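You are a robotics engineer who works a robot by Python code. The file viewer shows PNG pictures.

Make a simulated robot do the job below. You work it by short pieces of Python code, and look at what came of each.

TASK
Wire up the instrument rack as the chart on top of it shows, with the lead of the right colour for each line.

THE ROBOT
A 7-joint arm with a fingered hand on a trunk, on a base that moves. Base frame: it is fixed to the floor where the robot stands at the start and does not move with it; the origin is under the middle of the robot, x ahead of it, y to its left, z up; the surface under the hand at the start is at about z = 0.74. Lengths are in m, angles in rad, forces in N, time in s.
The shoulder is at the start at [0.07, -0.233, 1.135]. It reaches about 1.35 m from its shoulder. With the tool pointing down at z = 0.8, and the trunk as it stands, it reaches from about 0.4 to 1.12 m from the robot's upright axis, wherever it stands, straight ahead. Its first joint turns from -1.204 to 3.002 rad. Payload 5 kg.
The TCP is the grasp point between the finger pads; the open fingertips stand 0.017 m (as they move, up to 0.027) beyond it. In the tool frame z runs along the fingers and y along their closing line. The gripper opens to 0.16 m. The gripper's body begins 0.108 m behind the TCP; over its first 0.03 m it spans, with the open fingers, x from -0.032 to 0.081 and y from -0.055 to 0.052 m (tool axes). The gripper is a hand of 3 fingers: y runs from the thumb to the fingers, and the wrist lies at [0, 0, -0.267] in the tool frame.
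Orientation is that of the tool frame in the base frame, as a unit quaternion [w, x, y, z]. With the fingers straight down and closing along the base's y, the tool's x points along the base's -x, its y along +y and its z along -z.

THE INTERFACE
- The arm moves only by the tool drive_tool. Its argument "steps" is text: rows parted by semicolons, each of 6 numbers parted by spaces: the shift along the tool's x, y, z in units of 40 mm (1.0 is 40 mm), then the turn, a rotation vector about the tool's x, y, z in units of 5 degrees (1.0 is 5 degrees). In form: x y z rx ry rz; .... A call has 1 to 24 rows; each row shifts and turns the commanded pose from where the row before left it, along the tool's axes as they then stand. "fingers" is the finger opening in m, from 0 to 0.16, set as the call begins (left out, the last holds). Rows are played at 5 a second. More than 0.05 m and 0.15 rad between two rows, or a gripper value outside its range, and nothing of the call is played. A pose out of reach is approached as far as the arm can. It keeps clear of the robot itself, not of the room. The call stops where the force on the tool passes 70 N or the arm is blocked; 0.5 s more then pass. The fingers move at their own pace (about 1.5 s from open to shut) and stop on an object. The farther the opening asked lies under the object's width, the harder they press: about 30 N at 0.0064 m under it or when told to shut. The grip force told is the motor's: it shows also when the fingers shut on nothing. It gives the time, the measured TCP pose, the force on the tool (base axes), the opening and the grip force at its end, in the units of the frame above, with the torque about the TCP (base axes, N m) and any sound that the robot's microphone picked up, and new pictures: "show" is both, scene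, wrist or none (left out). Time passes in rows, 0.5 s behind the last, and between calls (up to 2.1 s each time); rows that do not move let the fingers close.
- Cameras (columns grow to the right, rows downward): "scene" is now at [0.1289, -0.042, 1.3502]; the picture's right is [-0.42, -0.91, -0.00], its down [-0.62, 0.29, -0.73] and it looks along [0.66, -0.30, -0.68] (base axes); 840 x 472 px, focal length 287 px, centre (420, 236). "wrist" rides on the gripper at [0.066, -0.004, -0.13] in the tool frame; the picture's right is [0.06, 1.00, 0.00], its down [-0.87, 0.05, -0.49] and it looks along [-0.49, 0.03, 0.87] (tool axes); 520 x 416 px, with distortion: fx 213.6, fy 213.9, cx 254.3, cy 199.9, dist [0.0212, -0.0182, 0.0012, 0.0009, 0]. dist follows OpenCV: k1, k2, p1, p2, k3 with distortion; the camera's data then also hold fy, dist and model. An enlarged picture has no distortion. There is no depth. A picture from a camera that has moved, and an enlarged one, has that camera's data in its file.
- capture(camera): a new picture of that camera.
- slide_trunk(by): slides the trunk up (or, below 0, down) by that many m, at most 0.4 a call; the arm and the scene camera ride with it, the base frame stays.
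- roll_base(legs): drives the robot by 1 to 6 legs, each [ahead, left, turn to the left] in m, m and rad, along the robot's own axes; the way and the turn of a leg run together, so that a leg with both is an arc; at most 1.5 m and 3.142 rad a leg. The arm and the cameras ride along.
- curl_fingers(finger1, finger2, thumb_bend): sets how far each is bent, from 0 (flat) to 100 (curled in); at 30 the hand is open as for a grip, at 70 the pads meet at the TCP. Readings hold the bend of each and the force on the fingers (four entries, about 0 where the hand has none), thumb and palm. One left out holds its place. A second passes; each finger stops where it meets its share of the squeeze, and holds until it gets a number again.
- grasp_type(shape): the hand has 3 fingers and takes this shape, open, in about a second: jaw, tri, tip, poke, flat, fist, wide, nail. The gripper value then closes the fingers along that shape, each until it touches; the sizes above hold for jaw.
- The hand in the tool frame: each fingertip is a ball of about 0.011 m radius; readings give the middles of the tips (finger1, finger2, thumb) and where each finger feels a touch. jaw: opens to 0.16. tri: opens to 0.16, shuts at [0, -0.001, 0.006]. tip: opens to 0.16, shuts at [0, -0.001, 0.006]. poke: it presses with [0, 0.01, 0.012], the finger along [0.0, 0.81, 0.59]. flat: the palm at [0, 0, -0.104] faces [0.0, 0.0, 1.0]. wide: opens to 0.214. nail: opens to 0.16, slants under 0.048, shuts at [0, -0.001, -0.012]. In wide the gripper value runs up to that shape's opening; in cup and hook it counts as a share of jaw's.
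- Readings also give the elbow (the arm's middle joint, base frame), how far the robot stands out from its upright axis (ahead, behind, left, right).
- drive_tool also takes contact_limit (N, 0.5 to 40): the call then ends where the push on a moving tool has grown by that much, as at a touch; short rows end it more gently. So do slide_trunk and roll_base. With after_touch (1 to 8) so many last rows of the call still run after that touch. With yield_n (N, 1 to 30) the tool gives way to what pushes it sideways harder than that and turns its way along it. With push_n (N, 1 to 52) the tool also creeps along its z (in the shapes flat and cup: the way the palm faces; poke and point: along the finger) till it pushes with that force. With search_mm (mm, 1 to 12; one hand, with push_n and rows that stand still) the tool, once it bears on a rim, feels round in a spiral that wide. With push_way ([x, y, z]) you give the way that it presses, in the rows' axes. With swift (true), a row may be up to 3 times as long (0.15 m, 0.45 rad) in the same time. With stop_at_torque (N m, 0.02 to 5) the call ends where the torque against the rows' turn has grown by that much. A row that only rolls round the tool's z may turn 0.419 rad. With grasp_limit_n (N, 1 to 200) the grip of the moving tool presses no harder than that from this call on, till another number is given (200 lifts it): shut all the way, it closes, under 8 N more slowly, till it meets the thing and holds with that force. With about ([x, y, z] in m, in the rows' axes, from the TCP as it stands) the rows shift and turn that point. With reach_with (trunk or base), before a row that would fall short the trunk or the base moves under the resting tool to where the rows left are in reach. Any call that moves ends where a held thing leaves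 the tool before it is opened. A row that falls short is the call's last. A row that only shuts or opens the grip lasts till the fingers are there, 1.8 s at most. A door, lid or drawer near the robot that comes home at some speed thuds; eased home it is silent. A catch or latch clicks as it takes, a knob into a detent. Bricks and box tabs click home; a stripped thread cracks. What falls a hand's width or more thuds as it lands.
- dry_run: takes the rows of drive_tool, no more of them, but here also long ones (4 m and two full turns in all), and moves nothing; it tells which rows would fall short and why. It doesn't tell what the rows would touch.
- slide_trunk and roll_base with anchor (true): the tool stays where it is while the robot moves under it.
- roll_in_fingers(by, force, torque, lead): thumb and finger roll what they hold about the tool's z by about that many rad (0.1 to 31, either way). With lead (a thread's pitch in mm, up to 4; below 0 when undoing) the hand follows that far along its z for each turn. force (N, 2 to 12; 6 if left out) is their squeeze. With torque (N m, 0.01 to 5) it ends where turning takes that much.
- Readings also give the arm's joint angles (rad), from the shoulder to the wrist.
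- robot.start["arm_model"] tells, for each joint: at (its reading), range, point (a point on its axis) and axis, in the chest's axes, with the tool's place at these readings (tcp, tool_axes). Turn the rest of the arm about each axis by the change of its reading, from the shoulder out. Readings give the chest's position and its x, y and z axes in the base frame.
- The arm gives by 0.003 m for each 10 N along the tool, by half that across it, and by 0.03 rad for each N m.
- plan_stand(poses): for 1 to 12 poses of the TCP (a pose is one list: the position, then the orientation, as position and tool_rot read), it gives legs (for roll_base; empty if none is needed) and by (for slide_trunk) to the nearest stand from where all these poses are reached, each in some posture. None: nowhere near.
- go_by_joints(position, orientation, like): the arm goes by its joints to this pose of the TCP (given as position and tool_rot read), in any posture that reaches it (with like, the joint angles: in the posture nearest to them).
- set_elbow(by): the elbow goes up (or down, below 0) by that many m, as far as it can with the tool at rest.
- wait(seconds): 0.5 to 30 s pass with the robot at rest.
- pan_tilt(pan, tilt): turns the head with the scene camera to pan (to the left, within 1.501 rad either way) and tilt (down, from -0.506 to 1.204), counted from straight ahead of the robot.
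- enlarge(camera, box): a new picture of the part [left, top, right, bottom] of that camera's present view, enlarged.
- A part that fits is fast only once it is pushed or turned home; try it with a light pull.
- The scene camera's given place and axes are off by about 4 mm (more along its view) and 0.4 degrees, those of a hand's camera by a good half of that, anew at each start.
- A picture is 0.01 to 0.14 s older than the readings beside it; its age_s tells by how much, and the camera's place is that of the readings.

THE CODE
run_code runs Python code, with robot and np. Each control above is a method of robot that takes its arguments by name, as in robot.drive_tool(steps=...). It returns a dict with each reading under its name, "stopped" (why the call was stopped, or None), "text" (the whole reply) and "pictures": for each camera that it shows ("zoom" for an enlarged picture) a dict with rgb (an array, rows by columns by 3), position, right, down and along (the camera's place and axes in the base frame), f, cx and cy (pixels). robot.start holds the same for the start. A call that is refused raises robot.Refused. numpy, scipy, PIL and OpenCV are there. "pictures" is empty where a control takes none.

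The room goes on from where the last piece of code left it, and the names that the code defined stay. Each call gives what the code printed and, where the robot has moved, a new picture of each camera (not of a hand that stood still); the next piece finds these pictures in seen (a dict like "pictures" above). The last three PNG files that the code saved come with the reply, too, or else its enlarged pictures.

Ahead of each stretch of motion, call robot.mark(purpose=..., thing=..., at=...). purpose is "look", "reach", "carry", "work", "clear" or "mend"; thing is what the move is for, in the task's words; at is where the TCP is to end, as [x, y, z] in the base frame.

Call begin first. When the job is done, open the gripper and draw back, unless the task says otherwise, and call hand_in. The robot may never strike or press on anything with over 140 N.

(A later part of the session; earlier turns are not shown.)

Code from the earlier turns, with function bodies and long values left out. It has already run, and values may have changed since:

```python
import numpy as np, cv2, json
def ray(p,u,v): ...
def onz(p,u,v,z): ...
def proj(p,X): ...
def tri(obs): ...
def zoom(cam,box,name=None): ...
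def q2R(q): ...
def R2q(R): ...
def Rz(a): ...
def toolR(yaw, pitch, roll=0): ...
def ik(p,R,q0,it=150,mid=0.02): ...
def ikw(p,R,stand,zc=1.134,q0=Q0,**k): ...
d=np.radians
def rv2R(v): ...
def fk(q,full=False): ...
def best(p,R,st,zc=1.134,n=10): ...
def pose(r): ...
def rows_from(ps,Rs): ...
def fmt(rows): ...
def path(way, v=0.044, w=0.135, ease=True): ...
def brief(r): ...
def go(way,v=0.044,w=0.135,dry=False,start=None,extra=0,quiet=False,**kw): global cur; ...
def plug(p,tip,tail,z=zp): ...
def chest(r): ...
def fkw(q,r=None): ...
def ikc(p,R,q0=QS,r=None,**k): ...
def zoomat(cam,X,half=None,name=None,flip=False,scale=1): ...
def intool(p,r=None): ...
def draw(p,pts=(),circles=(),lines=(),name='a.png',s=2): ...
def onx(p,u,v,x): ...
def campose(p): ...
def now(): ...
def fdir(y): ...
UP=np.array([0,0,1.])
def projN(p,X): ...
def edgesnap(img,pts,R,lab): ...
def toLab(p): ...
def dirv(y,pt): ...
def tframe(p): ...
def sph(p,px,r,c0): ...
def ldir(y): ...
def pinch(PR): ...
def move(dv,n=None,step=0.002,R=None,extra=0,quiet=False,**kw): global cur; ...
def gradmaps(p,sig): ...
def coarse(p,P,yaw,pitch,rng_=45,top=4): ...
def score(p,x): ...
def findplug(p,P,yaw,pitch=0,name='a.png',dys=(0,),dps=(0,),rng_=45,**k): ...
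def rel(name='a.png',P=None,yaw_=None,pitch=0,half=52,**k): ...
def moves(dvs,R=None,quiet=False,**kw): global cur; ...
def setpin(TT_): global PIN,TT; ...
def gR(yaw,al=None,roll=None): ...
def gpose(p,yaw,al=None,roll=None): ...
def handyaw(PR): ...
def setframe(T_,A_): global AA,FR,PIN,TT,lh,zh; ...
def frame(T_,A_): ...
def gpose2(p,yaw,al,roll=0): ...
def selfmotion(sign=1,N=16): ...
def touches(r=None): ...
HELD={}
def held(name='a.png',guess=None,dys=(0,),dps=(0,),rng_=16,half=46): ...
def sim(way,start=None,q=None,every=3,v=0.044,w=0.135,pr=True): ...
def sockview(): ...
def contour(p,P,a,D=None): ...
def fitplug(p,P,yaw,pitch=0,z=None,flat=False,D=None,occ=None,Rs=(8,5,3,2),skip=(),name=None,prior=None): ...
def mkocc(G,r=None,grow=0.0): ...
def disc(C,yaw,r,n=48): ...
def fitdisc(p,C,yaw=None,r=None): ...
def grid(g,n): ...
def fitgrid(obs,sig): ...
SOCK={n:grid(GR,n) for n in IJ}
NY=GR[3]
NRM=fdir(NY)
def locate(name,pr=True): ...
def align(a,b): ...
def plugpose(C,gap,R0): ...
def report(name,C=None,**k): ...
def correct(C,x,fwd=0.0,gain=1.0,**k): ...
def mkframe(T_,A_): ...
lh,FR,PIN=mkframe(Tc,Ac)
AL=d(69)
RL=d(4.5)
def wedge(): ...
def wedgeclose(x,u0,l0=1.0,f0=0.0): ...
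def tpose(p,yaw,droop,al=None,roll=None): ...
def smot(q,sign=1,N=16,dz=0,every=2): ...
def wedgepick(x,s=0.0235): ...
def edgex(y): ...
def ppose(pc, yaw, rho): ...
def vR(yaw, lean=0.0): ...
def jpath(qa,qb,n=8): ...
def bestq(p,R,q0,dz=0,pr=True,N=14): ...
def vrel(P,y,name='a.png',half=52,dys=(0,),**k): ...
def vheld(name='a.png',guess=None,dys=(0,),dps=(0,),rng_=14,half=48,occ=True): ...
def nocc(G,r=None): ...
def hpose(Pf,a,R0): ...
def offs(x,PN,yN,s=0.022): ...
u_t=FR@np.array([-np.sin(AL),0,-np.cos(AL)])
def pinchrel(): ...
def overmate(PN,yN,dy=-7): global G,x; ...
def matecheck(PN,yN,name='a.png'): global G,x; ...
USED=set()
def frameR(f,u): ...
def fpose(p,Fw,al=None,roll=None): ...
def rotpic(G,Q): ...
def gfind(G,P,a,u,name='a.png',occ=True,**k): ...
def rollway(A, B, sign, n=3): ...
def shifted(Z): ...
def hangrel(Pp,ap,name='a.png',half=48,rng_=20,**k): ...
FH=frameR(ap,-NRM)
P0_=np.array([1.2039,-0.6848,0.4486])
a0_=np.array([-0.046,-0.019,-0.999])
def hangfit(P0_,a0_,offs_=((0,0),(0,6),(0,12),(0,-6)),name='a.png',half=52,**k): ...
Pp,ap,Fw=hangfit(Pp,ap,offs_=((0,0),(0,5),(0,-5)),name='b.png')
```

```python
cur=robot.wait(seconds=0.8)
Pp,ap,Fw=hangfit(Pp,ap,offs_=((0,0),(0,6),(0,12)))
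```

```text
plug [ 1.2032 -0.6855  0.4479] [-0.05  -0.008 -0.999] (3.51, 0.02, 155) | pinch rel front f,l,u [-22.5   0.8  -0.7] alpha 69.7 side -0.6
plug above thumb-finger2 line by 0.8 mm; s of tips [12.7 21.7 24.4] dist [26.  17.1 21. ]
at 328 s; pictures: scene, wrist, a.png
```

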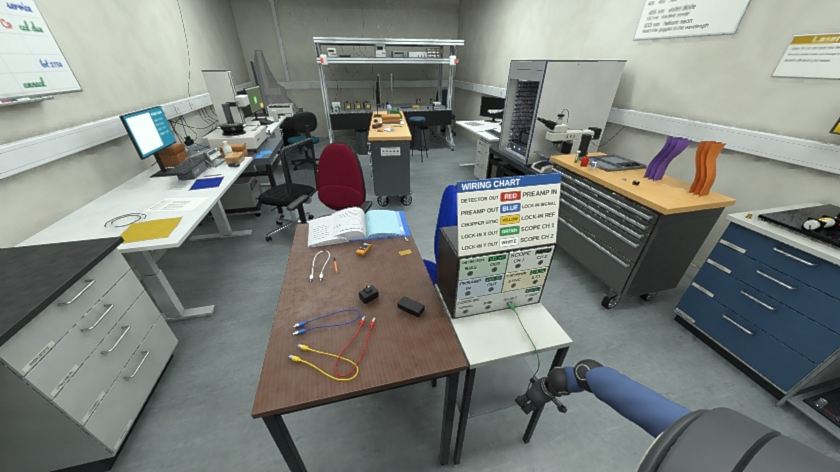

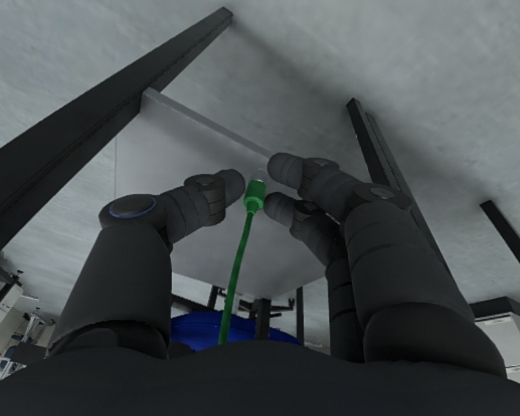

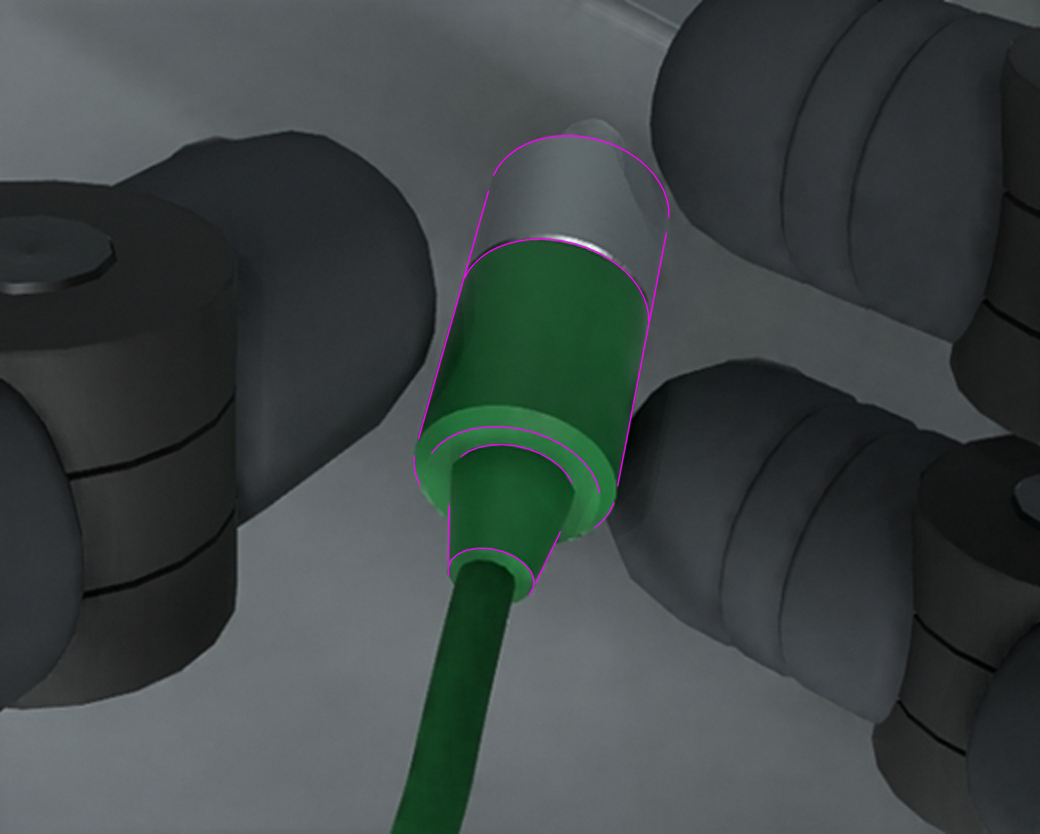

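```python
moves([Fw[:,1]*0.003-Fw[:,0]*0.0015]+[0*UP]*7,quiet=True)
Pp,ap,Fw=hangfit(Pp,ap,offs_=((0,0),(0,6),(0,-6)),name=None)
cur=robot.wait(seconds=0.5)
Pp,ap,Fw=hangfit(Pp,ap,offs_=((0,0),(0,6),(0,-6)))
```

```text
plug [ 1.2049 -0.684   0.4478] [-0.046 -0.009 -0.999] (3.49, 0.15, 155) | pinch rel front f,l,u [-24.8   1.9   1.3] alpha 69.7 side -0.5
plug above thumb-finger2 line by -1.3 mm; s of tips [15.  24.  26.7] dist [27.9 16.3 21.8]
plug [ 1.2049 -0.6842  0.4479] [-0.046 -0.011 -0.999] (3.43, 0.11, 154) | pinch rel front f,l,u [-24.7   1.9   1.2] alpha 69.6 side -0.5
plug above thumb-finger2 line by -1.2 mm; s of tips [14.8 23.9 26.5] dist [27.8 16.2 21.8]
at 330 s; pictures: scene, wrist, a.png
```

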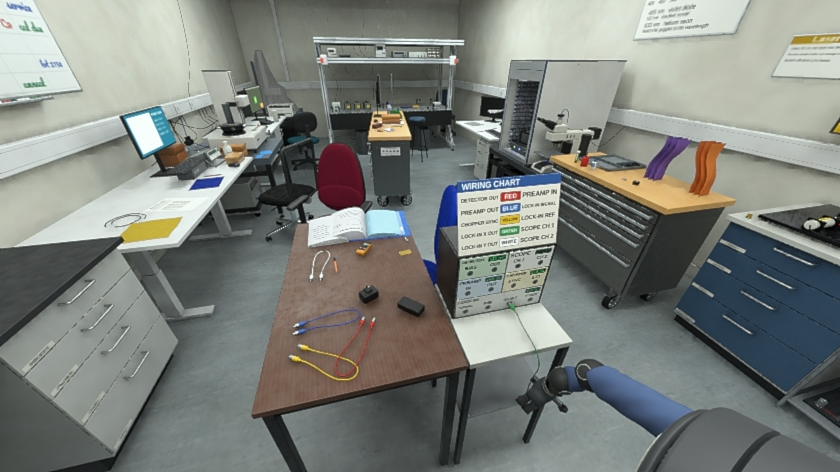

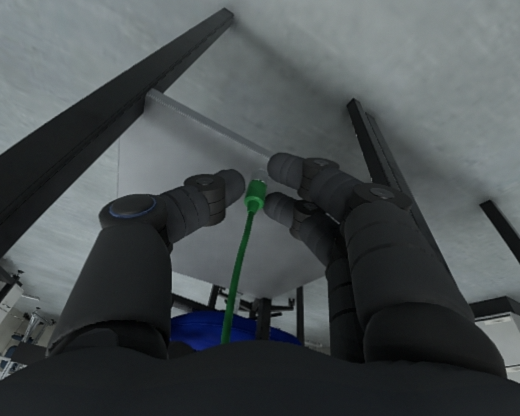

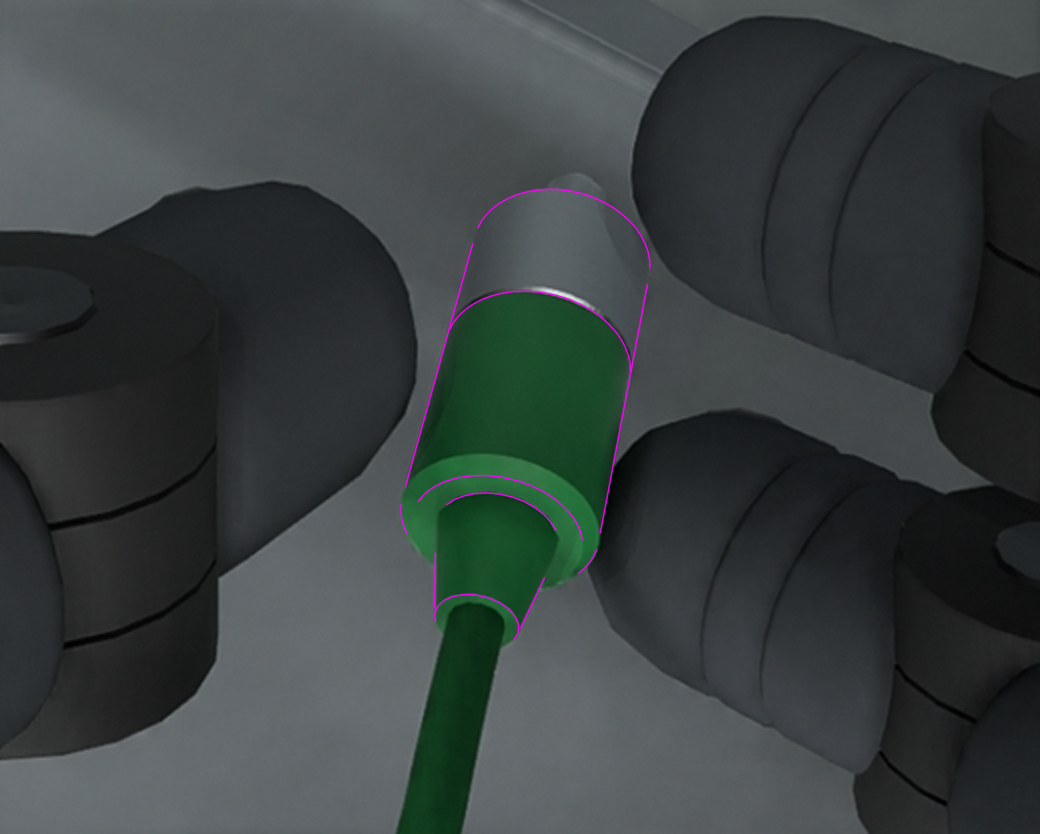

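```python
moves([-Fw[:,2]*0.0025,0*UP,0*UP,0*UP],quiet=True)
Pp,ap,Fw=hangfit(Pp,ap,offs_=((0,0),(0,3)),name=None)
def lineoff():
    t=np.array(cur['fingertips']);a=HELD['a'];L=t[2]-t[1];L-=a*(L@a);L/=np.linalg.norm(L);return (HELD['P']-t[1])@np.cross(a,L)*1e3
def held2(name='a.png',rng_=14,half=52,**k):
    PR=now();P=PR[0]+PR[1]@HELD['P'];a=PR[1]@HELD['a'];u=PR[1]@u_t
    G=zoomat('wrist',P-a*0.02,half=half)
    def prior(y):return [y[3]/0.05,y[4]/0.05]
    Pp,ap,q=gfind(G,P,a,u,name=name,rng_=rng_,Rs=(6,4,3,2),prior=prior,**k);P0,R0=campose(G)
    HELD['P']=R0.T@(Pp-P0);HELD['a']=R0.T@ap;a=FR.T@HELD['a'];t=touches();msg=''
    if t[1] and t[2]:
        m=(np.array(t[1])+t[2])/2;v=m-HELD['P'];msg='chord %.1f, its middle over the axis %.1f'%(np.linalg.norm(np.array(t[1])-t[2])*1e3,(v-HELD['a']*(v@HELD['a']))@u_t*1e3)
    print('held P',(HELD['P']*1e3).round(1),'alpha %.1f side %.1f'%(np.degrees(np.arctan2(a[2],-a[0])),np.degrees(np.arcsin(a[1]))),q,msg);pinchrel()
    return Pp,ap
if -1.5<lineoff()<3:
    moves([0*UP]*4,fingers=0,grasp_limit_n=5)
    Pp,ap=held2(rng_=24)
```

```text
plug [ 1.2055 -0.686   0.4476] [-0.043 -0.01  -0.999] (3.45, 0.11, 147) | pinch rel front f,l,u [-24.7   1.9  -2.7] alpha 69.7 side -0.3
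plug above thumb-finger2 line by 2.6 mm; s of tips [14.9 24.  26.5] dist [23.9 16.  22.4]
t 332.4 stop None p [ 1.2119 -0.691   0.4758] F [0.6, 0.3, -0.1] T [0.05, -0.02, -0.04] w 0.0029 ff 3.1
  q [-0.354, 0.89, -0.024, 1.513, -0.682, -0.485, -0.773] tips [[0.0153, 0.009, 0.0053], [-0.0151, 0.0135, 0.0072], [0.0, -0.014, 0.0051]] bend [71.0, 68.0, 69.0] fforce [0.1, 2.8, 0.0, 0.0, 2.8, 0.1]
   ['mean force: [0.11, 0.07, 0.09]', 'touch: [-, [-0.0091, 0.0082, 0.0057], [-0.003, -0.0053, 0.005]]', "joints allow a turn about the tool's z of: [6.283, -2.618]"]
held P [ 1.3  5.7 28.3] alpha 70.1 side 0.7 (2.63, 0.16, 95) chord 14.8, its middle over the axis -0.2
plug above thumb-finger2 line by 2.5 mm; s of tips [16.7 24.  24.7] dist [21.4 14.  17.8]
at 332 s; pictures: scene, wrist, a.png
```

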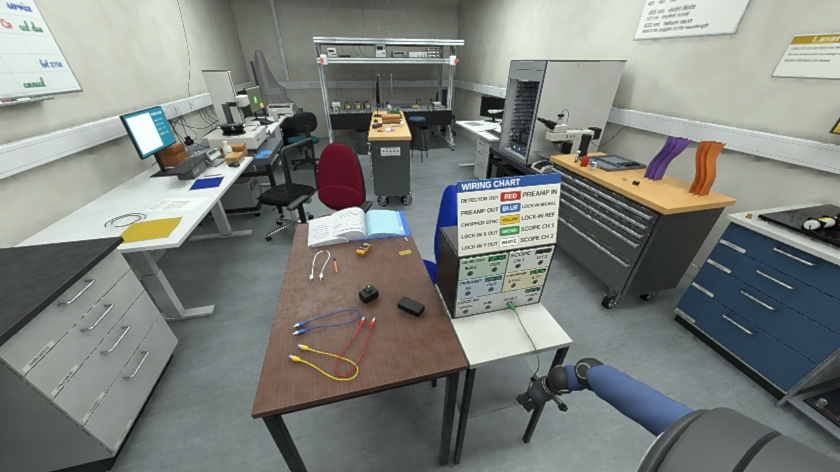

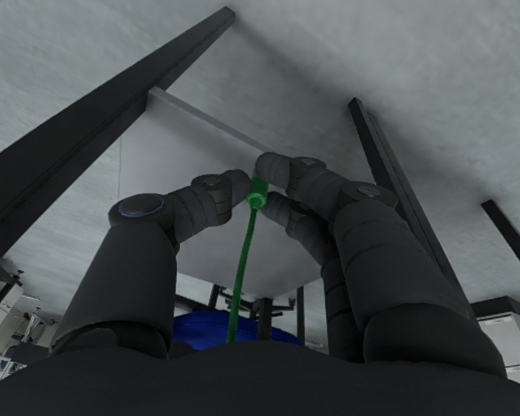

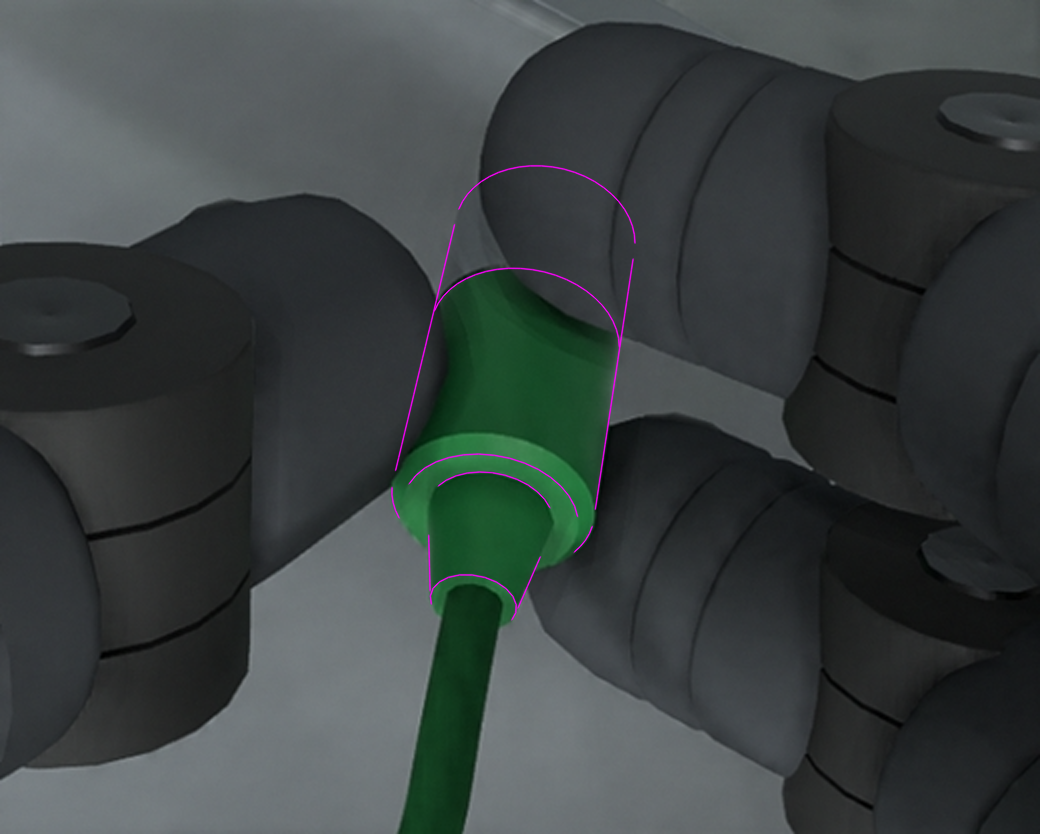

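```python
moves([0*UP,Fw[:,2]*0.0025,0*UP,0*UP,0*UP,0*UP],fingers=0.0115,quiet=True)
Pp,ap,Fw=hangfit(Pp,ap,offs_=((0,0),(0,3)),name=None)
cur=robot.wait(seconds=0.5)
Pp,ap,Fw=hangfit(Pp,ap,offs_=((0,0),(0,3)),name='a.png')
```

```text
plug [ 1.2052 -0.6848  0.4487] [-0.043 -0.008 -0.999] (3.48, 0.14, 154) | pinch rel front f,l,u [-23.6   1.7   1.8] alpha 69.7 side -0.3
plug above thumb-finger2 line by -2.3 mm; s of tips [14.3 23.1 24.5] dist [28.1 16.  21.5]
plug [ 1.2052 -0.6847  0.4486] [-0.042 -0.01  -0.999] (3.45, 0.14, 154) | pinch rel front f,l,u [-23.7   1.7   1.9] alpha 69.6 side -0.2
plug above thumb-finger2 line by -2.4 mm; s of tips [14.4 23.1 24.5] dist [28.1 16.  21.6]
at 335 s; pictures: scene, wrist, a.png
```

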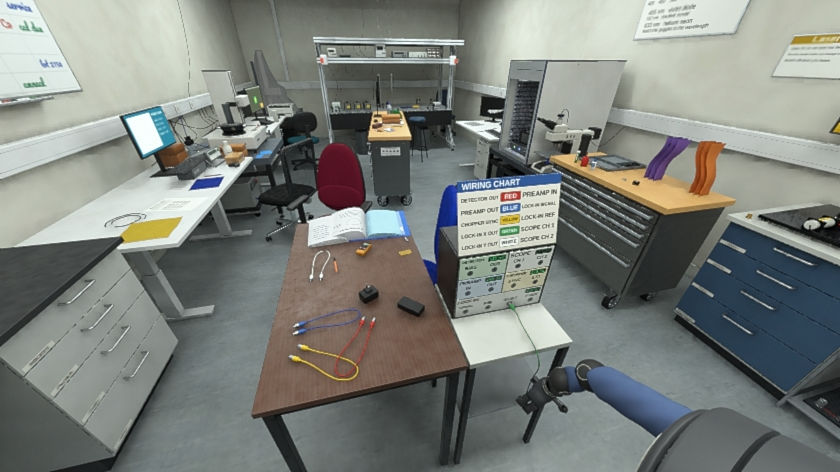

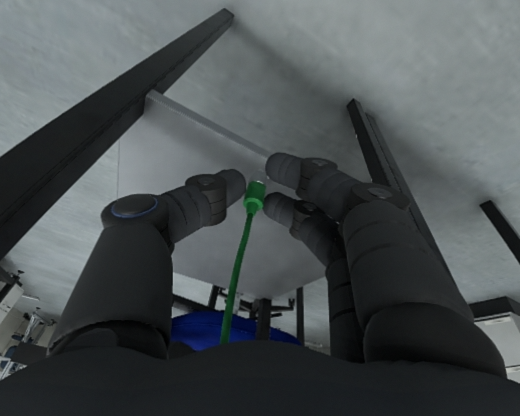

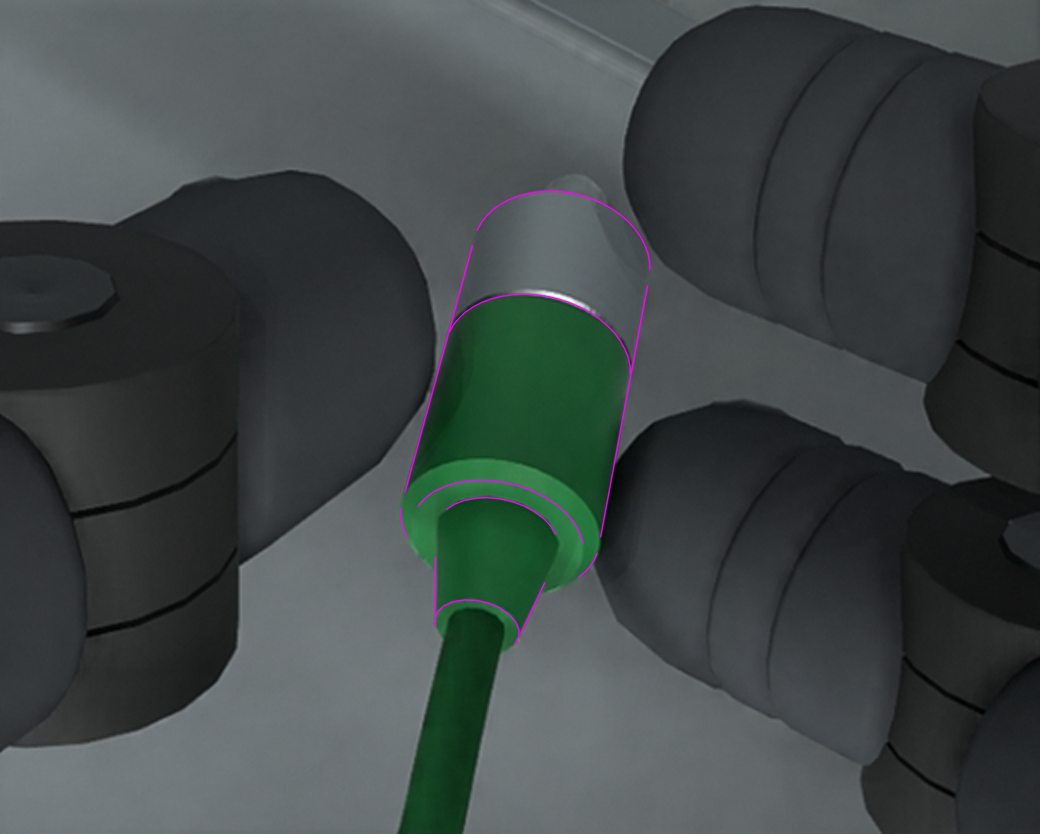

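```python
moves([-Fw[:,2]*0.001,0*UP],quiet=True)
Pp,ap,Fw=hangfit(Pp,ap,offs_=((0,0),),name=None)
if -2.2<lineoff()<0.8:
    moves([0*UP]*3,fingers=0,grasp_limit_n=6,quiet=True)
    Pp,ap=held2(rng_=24,name=None)
    moves([UP*0.003,UP*0.006-NRM*0.003,0*UP],fingers=0,grasp_limit_n=12)
    Pp,ap=held2(rng_=18)
```

```text
plug [ 1.2071 -0.6845  0.4472] [-0.039 -0.007 -0.999] (3.47, 0.14, 155) | pinch rel front f,l,u [-23.6   1.    0.9] alpha 69.8 side -0.1
plug above thumb-finger2 line by -1.2 mm; s of tips [14.4 23.1 24.4] dist [27.1 16.4 20.9]
held P [-0.7  5.3 27.8] alpha 70.3 side 3.5 (2.46, 0.12, 93) chord 14.0, its middle over the axis 0.0
plug above thumb-finger2 line by -0.2 mm; s of tips [16.  23.6 22.9] dist [22.7 14.2 18.6]
t 337.6 stop None p [ 1.2117 -0.6961  0.4848] F [-1.1, 0.1, 0.1] T [0.02, 0.0, -0.04] w 0.0019 ff 12.3
  q [-0.377, 0.901, -0.01, 1.543, -0.686, -0.489, -0.754] tips [[0.0149, 0.0041, 0.0035], [-0.015, 0.016, 0.0069], [0.0002, -0.0112, 0.0038]] bend [73.0, 67.0, 70.0] fforce [0.0, 9.2, 0.0, 0.0, 9.8, 0.1]
   ['touch: [-, [-0.0127, 0.009, 0.0061], [-0.0028, -0.0029, 0.0049]]', "joints allow a turn about the tool's z of: [6.283, -2.618]"]
held P [-0.6  5.6 27.8] alpha 70.2 side 4.5 (2.19, 0.14, 70) chord 15.5, its middle over the axis 0.5
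plug above thumb-finger2 line by -0.5 mm; s of tips [17.4 23.8 23.3] dist [23.  13.6 17.7]
at 338 s; pictures: scene, wrist, a.png
```

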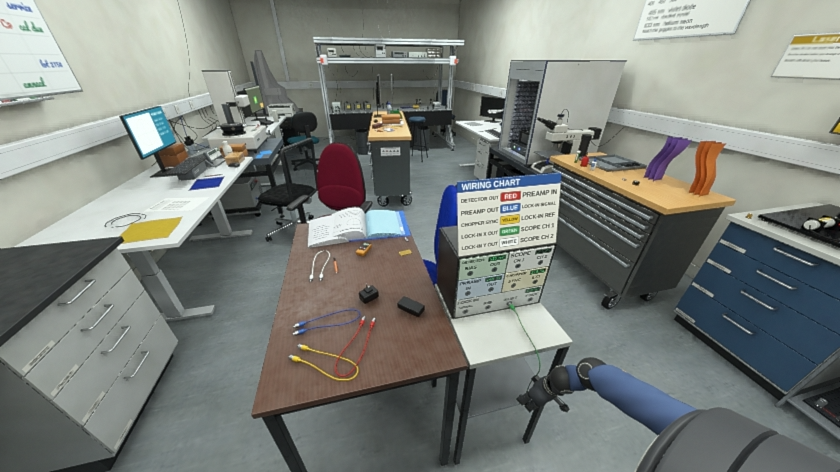

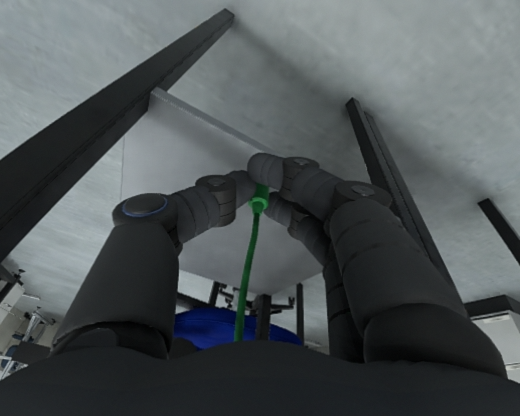

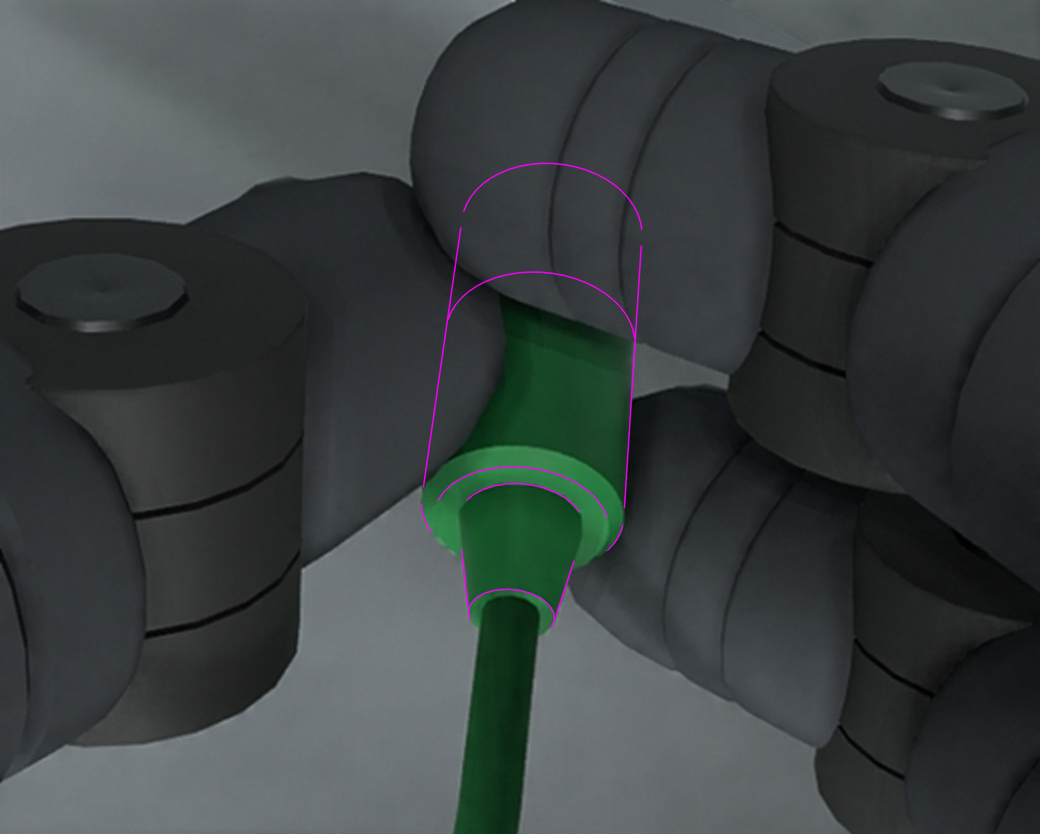

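```python
def upway(C,gap=0.035,xs=None):
    PR=now();tg=plugpose(C,gap,gR(NY,roll=RL+d(8)));f,ang=rollway(PR,tg,1)
    x0,x1=PR[0][0],tg[0][0];e=-0.672-0.066*(x0-1.2);zt=tg[0][2]
    P=lambda t,yy,z:np.array([x0+(x1-x0)*t,e+yy,z])
    return PR,[(P(0.05,-0.07,PR[0][2]+0.09),f(0.12,0.04)),(P(0.25,-0.125,0.72),f(0.45,0.35)),(P(0.55,-0.095,max(0.84,zt-0.09)),f(0.8,0.72)),(tg[0]-NRM*0.075+UP*0.0,f(1,0.97)),tg]
C=SOCK['CH1'];PR,way=upway(C)
sim(way,start=PR,every=3);go(way,start=PR,dry=True)
```

```text
3 tcp [ 1.21 -0.74  0.58] q [-0.68  0.92  0.23  1.8  -0.61 -0.5  -0.57] elbow [ 1.3  -1.3   1.05] wrist [ 1.21 -0.86  0.82] 
6 tcp [ 1.21 -0.77  0.64] q [-0.83  0.79  0.46  1.94 -0.62 -0.47 -0.28] elbow [ 1.28 -1.38  1.05] wrist [ 1.22 -0.92  0.87] 
9 tcp [ 1.21 -0.79  0.69] q [-0.88  0.65  0.59  2.05 -0.61 -0.48 -0.01] elbow [ 1.23 -1.45  1.04] wrist [ 1.21 -0.96  0.9 ] 
12 tcp [ 1.21 -0.8   0.74] q [-0.88  0.55  0.69  2.13 -0.62 -0.47  0.31] elbow [ 1.19 -1.48  1.02] wrist [ 1.2  -0.98  0.93] 
15 tcp [ 1.21 -0.79  0.79] q [-0.87  0.48  0.78  2.17 -0.66 -0.41  0.67] elbow [ 1.16 -1.5   1.  ] wrist [ 1.21 -1.    0.96] 
18 tcp [ 1.21 -0.78  0.83] q [-0.83  0.41  0.84  2.23 -0.67 -0.41  1.02] elbow [ 1.13 -1.5   0.98] wrist [ 1.2  -1.    0.99] 
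21 tcp [ 1.2  -0.76  0.88] q [-0.77  0.38  0.88  2.28 -0.67 -0.44  1.39] elbow [ 1.11 -1.49  0.95] wrist [ 1.18 -0.99  1.01] 
24 tcp [ 1.2  -0.7   0.93] q [-0.65  0.43  0.87  2.28 -0.69 -0.49  1.82] elbow [ 1.13 -1.43  0.92] wrist [ 1.18 -0.94  1.05] 
27 tcp [ 1.2  -0.61  0.96] q [-0.43  0.46  0.77  2.2  -0.65 -0.59  2.11] elbow [ 1.13 -1.33  0.88] wrist [ 1.17 -0.85  1.05] 
29 tcp [ 1.2  -0.54  0.96] q [-0.31  0.51  0.69  2.11 -0.64 -0.62  2.15] elbow [ 1.14 -1.26  0.87] wrist [ 1.17 -0.79  1.05] 
29 rows: every row is in reach
fingertips at the last pose, as now bent (base frame): [[1.202, -0.538, 0.973], [1.222, -0.545, 0.948], [1.191, -0.543, 0.955]]
at 338 s; pictures: scene, wrist
```

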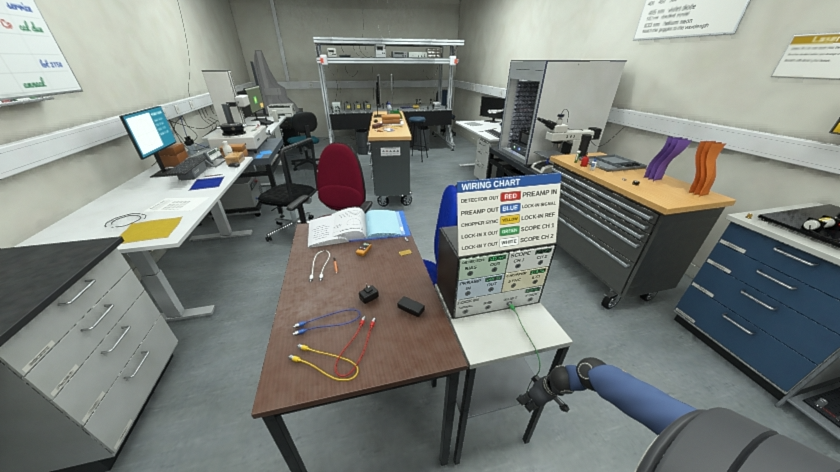

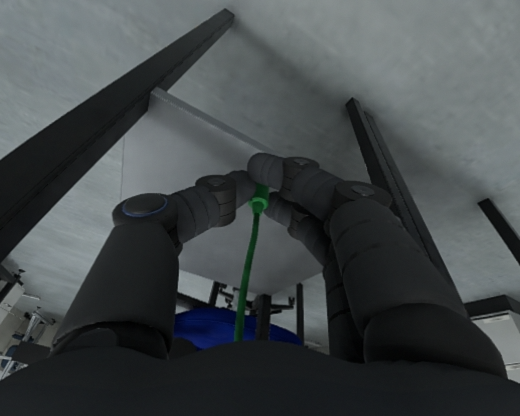

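```python
def upway(C,gap=0.035):
    PR=now();tg=plugpose(C,gap,gR(NY,roll=RL+d(8)));f,ang=rollway(PR,tg,1)
    x0,x1=PR[0][0],tg[0][0];e=-0.672-0.066*(x0-1.2);zt=tg[0][2]
    P=lambda t,yy,z:np.array([x0+(x1-x0)*t,e+yy,z])
    return PR,[(P(0.05,-0.06,PR[0][2]+0.09),f(0.12,0.04)),(P(0.25,-0.088,0.725),f(0.45,0.35)),(P(0.55,-0.035,max(0.835,zt-0.10)),f(0.8,0.72)),(tg[0]-NRM*0.055,f(1,0.97)),tg]
PR,way=upway(C)
robot.mark(purpose='carry',thing='green lead to SCOPE CH 1',at=list(way[-1][0]))
go(way,start=PR,extra=1)
def report2(name,C=None,**k):
    C=locate(name) if C is None else C
    Pp,a=held2(**k);v=Pp+a*0.009-C
    print('pin tip rel socket: in %.1f left %.1f up %.1f mm; yaw err %.1f pitch %.1f'%(v@NRM*1e3,v@ldir(NY)*1e3,v[2]*1e3,np.degrees(np.arctan2(a[1],a[0])-NY),np.degrees(np.arcsin(a[2]))))
    return C,Pp,a
C,Pp,ap=report2('CH1',rng_=20,dys=(-5,0,5),dps=(-5,0,5))
Z=zoomat('scene',C-NRM*0.08-UP*0.07,half=100,name='b.png')
```

```text
t 345.4 stop None p [ 1.2042 -0.5476  0.9589] F [0.2, 0.5, -0.6] T [0.0, 0.0, 0.01] w 0.0004 ff 11.7
  q [-0.264, 0.443, 0.749, 2.114, -0.724, -0.627, 2.119] tips [[0.0149, 0.0041, 0.0035], [-0.0154, 0.0163, 0.0077], [0.0002, -0.0105, 0.0035]] bend [73.0, 67.0, 70.0] fforce [0.0, 10.0, 0.1, 0.1, 10.8, 0.1]
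   ['touch: [-, [-0.013, 0.0104, 0.006], [-0.0035, -0.0022, 0.0047]]', "joints allow a turn about the tool's z of: [1.047, -5.585]"]
  err [ 0.0043 -0.0032 -0.0006] [0.34 0.23 0.31]
sockets seen ['BIAS', 'DETOUT', 'CH1', 'PREIN', 'PREOUT', 'SIGNAL', 'YOUT'] shift mm [0.8 0.5 0.3] worst 1.4
held P [-0.6  6.6 28.7] alpha 69.7 side 4.9 (2.48, 0.1, 67) chord 15.8, its middle over the axis 0.8
plug above thumb-finger2 line by -0.6 mm; s of tips [18.1 24.2 24.3] dist [23.6 13.  18.4]
pin tip rel socket: in -27.7 left -3.0 up -2.2 mm; yaw err 0.7 pitch 0.8
at 345 s; pictures: scene, wrist, a.png, b.png
```

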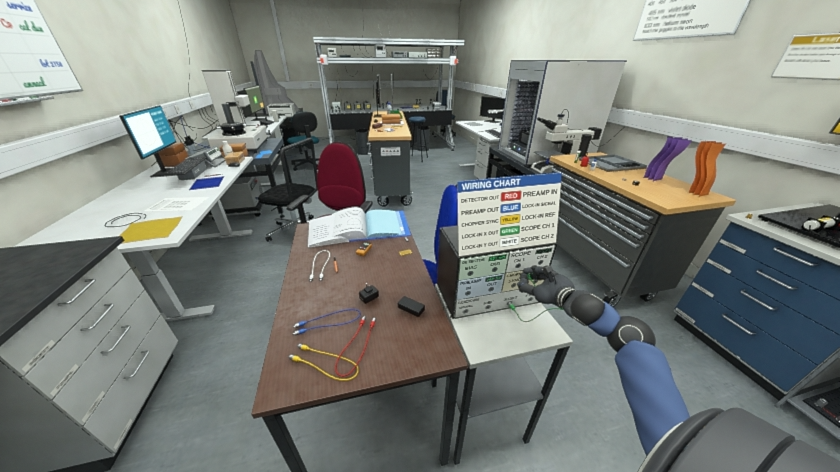

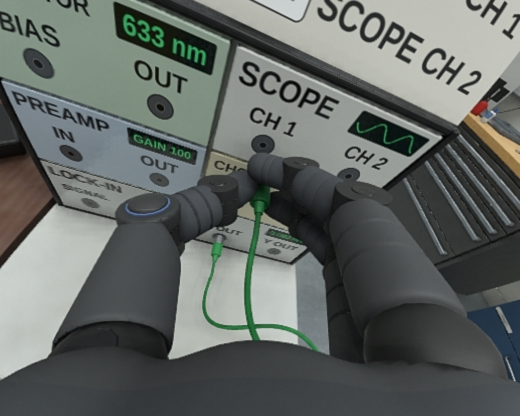

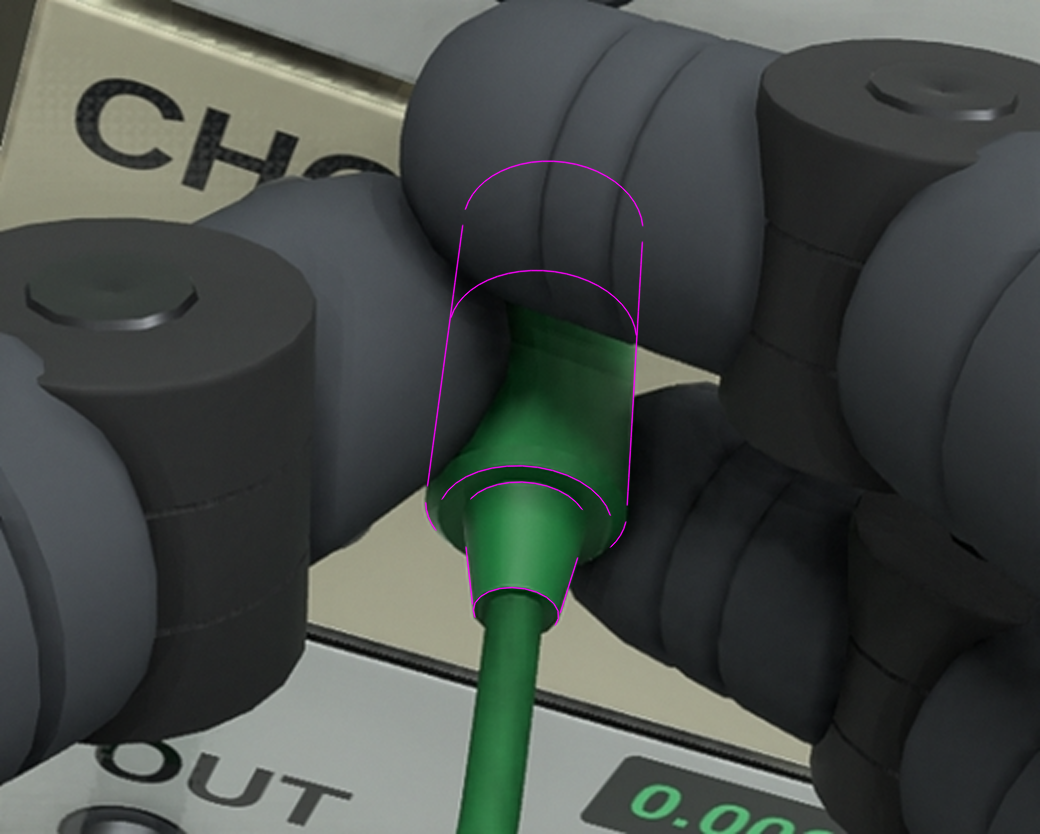

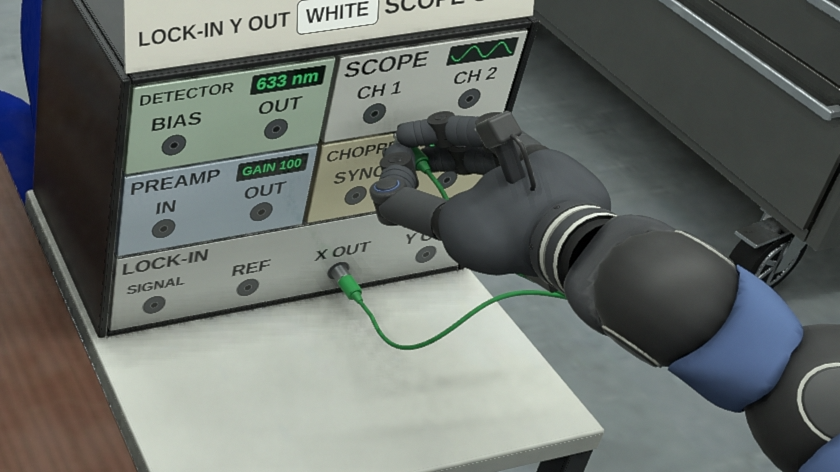

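```python
import inspect
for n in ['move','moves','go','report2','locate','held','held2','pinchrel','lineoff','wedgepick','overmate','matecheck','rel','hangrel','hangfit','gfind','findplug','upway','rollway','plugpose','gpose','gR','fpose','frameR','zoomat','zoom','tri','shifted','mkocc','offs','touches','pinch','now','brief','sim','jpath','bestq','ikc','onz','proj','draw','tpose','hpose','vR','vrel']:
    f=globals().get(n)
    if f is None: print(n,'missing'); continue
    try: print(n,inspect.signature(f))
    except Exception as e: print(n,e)
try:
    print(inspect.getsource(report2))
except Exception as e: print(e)
print(now())
print(HELD, C, Pp, ap, USED, RL, NY, NRM, u_t)
print(SOCK)
```

```text
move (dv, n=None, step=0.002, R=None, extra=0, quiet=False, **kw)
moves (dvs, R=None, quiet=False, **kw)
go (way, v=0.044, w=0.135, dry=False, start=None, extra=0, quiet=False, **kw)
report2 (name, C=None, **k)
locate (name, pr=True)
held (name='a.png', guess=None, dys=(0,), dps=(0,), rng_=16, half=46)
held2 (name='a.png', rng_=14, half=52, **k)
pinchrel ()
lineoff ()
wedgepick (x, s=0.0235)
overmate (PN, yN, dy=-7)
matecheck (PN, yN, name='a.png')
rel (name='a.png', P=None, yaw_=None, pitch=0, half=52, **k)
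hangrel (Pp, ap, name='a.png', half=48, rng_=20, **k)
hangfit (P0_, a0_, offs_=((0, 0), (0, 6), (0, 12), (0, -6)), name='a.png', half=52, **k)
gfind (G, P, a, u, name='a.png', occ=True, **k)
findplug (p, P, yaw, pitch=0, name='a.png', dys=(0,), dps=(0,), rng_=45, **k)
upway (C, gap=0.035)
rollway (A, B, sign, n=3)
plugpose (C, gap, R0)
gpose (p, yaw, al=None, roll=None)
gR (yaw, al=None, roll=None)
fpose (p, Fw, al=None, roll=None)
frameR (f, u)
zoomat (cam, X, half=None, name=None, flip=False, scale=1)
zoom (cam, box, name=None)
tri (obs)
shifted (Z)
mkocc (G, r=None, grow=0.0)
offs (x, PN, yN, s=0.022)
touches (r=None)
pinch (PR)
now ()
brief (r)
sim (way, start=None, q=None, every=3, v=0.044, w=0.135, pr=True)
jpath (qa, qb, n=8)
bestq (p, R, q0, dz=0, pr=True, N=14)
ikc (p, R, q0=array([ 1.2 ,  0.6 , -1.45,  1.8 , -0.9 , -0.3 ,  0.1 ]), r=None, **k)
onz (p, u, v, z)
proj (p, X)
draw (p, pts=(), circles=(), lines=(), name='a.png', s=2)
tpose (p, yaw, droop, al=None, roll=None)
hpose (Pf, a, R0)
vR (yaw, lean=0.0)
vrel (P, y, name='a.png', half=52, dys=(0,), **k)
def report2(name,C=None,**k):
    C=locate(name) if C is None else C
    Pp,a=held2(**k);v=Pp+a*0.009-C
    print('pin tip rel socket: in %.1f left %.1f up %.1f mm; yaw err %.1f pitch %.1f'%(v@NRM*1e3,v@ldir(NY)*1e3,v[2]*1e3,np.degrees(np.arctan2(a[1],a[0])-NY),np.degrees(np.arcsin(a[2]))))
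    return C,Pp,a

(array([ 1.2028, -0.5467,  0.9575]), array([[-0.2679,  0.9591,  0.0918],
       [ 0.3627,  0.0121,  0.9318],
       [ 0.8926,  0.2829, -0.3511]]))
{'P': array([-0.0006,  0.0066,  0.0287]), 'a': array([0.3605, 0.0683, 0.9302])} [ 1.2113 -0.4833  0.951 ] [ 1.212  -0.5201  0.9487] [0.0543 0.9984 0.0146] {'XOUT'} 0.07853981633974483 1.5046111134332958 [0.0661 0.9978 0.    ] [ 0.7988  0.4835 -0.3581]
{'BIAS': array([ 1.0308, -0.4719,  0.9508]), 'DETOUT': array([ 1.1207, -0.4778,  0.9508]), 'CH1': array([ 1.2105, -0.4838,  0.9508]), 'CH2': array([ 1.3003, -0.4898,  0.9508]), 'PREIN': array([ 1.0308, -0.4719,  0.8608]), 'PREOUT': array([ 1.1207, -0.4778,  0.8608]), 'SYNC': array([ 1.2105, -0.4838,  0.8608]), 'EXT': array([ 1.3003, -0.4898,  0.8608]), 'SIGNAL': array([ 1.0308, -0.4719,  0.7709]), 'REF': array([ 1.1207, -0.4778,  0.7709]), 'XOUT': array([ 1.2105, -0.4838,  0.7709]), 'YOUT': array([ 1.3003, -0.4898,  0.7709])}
at 345 s; pictures: none, as the robot has not moved
```

```python
C,Pp,ap=report2('CH1')
print(cur['text'])
```

```text
sockets seen ['BIAS', 'DETOUT', 'CH1', 'PREIN', 'PREOUT', 'SIGNAL', 'YOUT'] shift mm [0.8 0.5 0.3] worst 1.4
held P [-0.4  6.6 28.4] alpha 69.5 side 4.9 (2.42, 0.06, 69) chord 15.8, its middle over the axis 0.5
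plug above thumb-finger2 line by -0.3 mm; s of tips [17.8 24.  24.1] dist [23.3 13.1 18.2]
pin tip rel socket: in -27.9 left -2.9 up -1.8 mm; yaw err 0.6 pitch 1.0
time: 345.4
position: [1.2042, -0.5476, 0.9589]
tool_rot: [-0.314, 0.518, 0.638, 0.476]
contact_force: [0.2, 0.5, -0.6]
wrist_torque: [0.0, 0.0, 0.01]
width: 0.0004
finger_force: 11.7
shape: tip
bend: [73.0, 67.0, 70.0]
finger forces: [0.0, 10.0, 0.1, 0.1, 10.8, 0.1]
fingertips: [[0.0149, 0.0041, 0.0035], [-0.0154, 0.0163, 0.0077], [0.0002, -0.0105, 0.0035]]
touch: [-, [-0.013, 0.0104, 0.006], [-0.0035, -0.0022, 0.0047]]
joint angles: [-0.264, 0.443, 0.749, 2.114, -0.724, -0.627, 2.119]
elbow: [1.1045, -1.2493, 0.8514]
joints allow a turn about the tool's z of: [1.047, -5.585]
trunk travel left (down, up): [-0.727, 0.213]
robot x, y, heading: [0.6085, -1.2892, 1.721]
stands out: [0.673, 0.28, 0.28, 0.759]
chest position: [0.6143, -1.2874, 1.3365]
chest axes: [[-0.1481, 0.989, -0.0012], [-0.989, -0.1481, 0.005], [0.0048, 0.0019, 1.0]]
head pan, tilt: [-0.452, 0.548]
at 345 s; pictures: a.png
```

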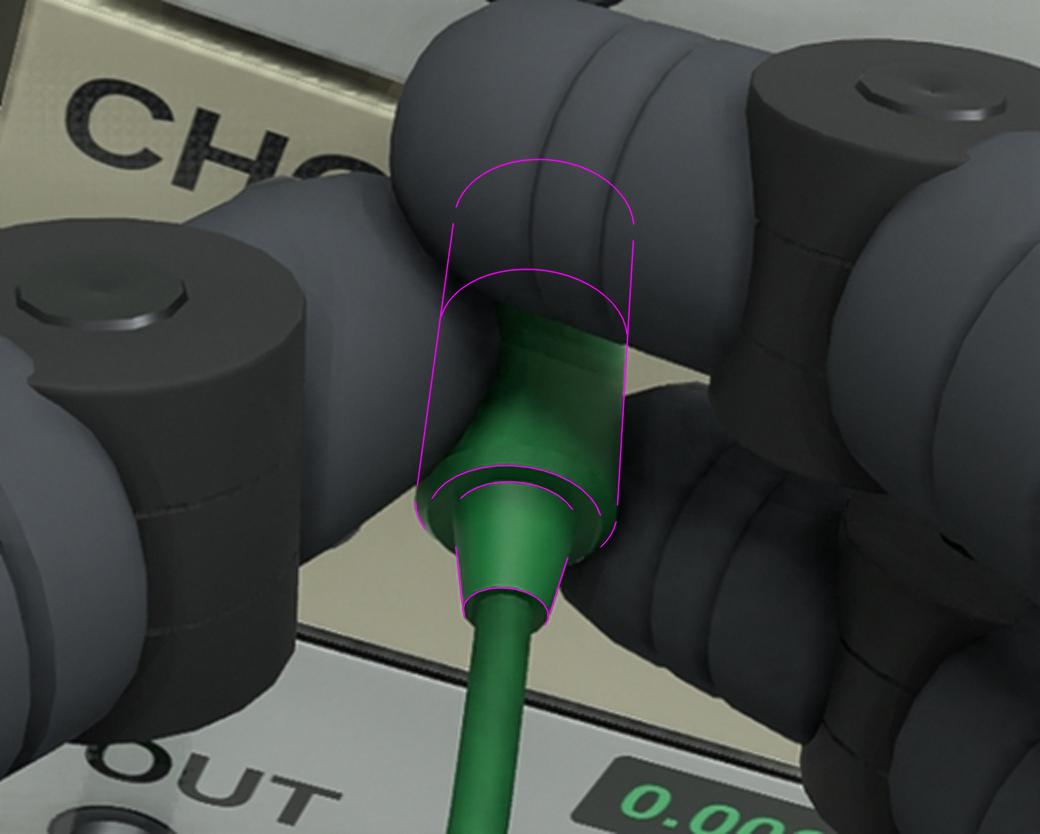

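```python
robot.mark(purpose='carry',thing='green lead, plug into SCOPE CH 1',at=list(np.array(cur['position'])+NRM*0.035))
def closein(C,Pp,ap,gap=0.0045,lim=20):
    v=C-(Pp+ap*0.009);g=v@NRM;lat=v-NRM*g;a=g-gap
    moves([lat*0.5+NRM*a*0.3,lat*0.4+NRM*a*0.35,lat*0.1+NRM*a*0.25,NRM*a*0.1,0*UP],fingers=0,grasp_limit_n=lim)
closein(C,Pp,ap)
C,Pp,ap=report2('CH1')
```

```text
t 346.7 stop None p [ 1.2015 -0.5237  0.9616] F [0.3, 1.0, -0.1] T [0.01, 0.04, 0.0] w 0.0003 ff 20.0
  q [-0.22, 0.459, 0.716, 2.084, -0.716, -0.646, 2.11] tips [[0.0151, 0.0023, 0.0031], [-0.0154, 0.0163, 0.0077], [-0.0005, -0.0088, 0.0037]] bend [73.0, 67.0, 71.0] fforce [0.0, 15.0, 0.0, 0.1, 18.4, 0.1]
   ['touch: [-, [-0.0118, 0.0094, 0.0063], [-0.0019, -0.0019, 0.0051]]', "joints allow a turn about the tool's z of: [1.047, -5.585]"]
sockets seen ['BIAS', 'DETOUT', 'PREIN', 'SIGNAL', 'YOUT'] shift mm [-0.4  1.3  1.6] worst 1.1
held P [-0.1  6.6 27.8] alpha 69.3 side 6.3 (2.4, 0.03, 62) chord 15.1, its middle over the axis 1.0
plug above thumb-finger2 line by -0.0 mm; s of tips [17.4 23.9 23.3] dist [23.6 12.7 16.7]
pin tip rel socket: in -5.6 left 0.5 up 2.5 mm; yaw err 1.9 pitch 1.5
at 347 s; pictures: scene, wrist, a.png
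```

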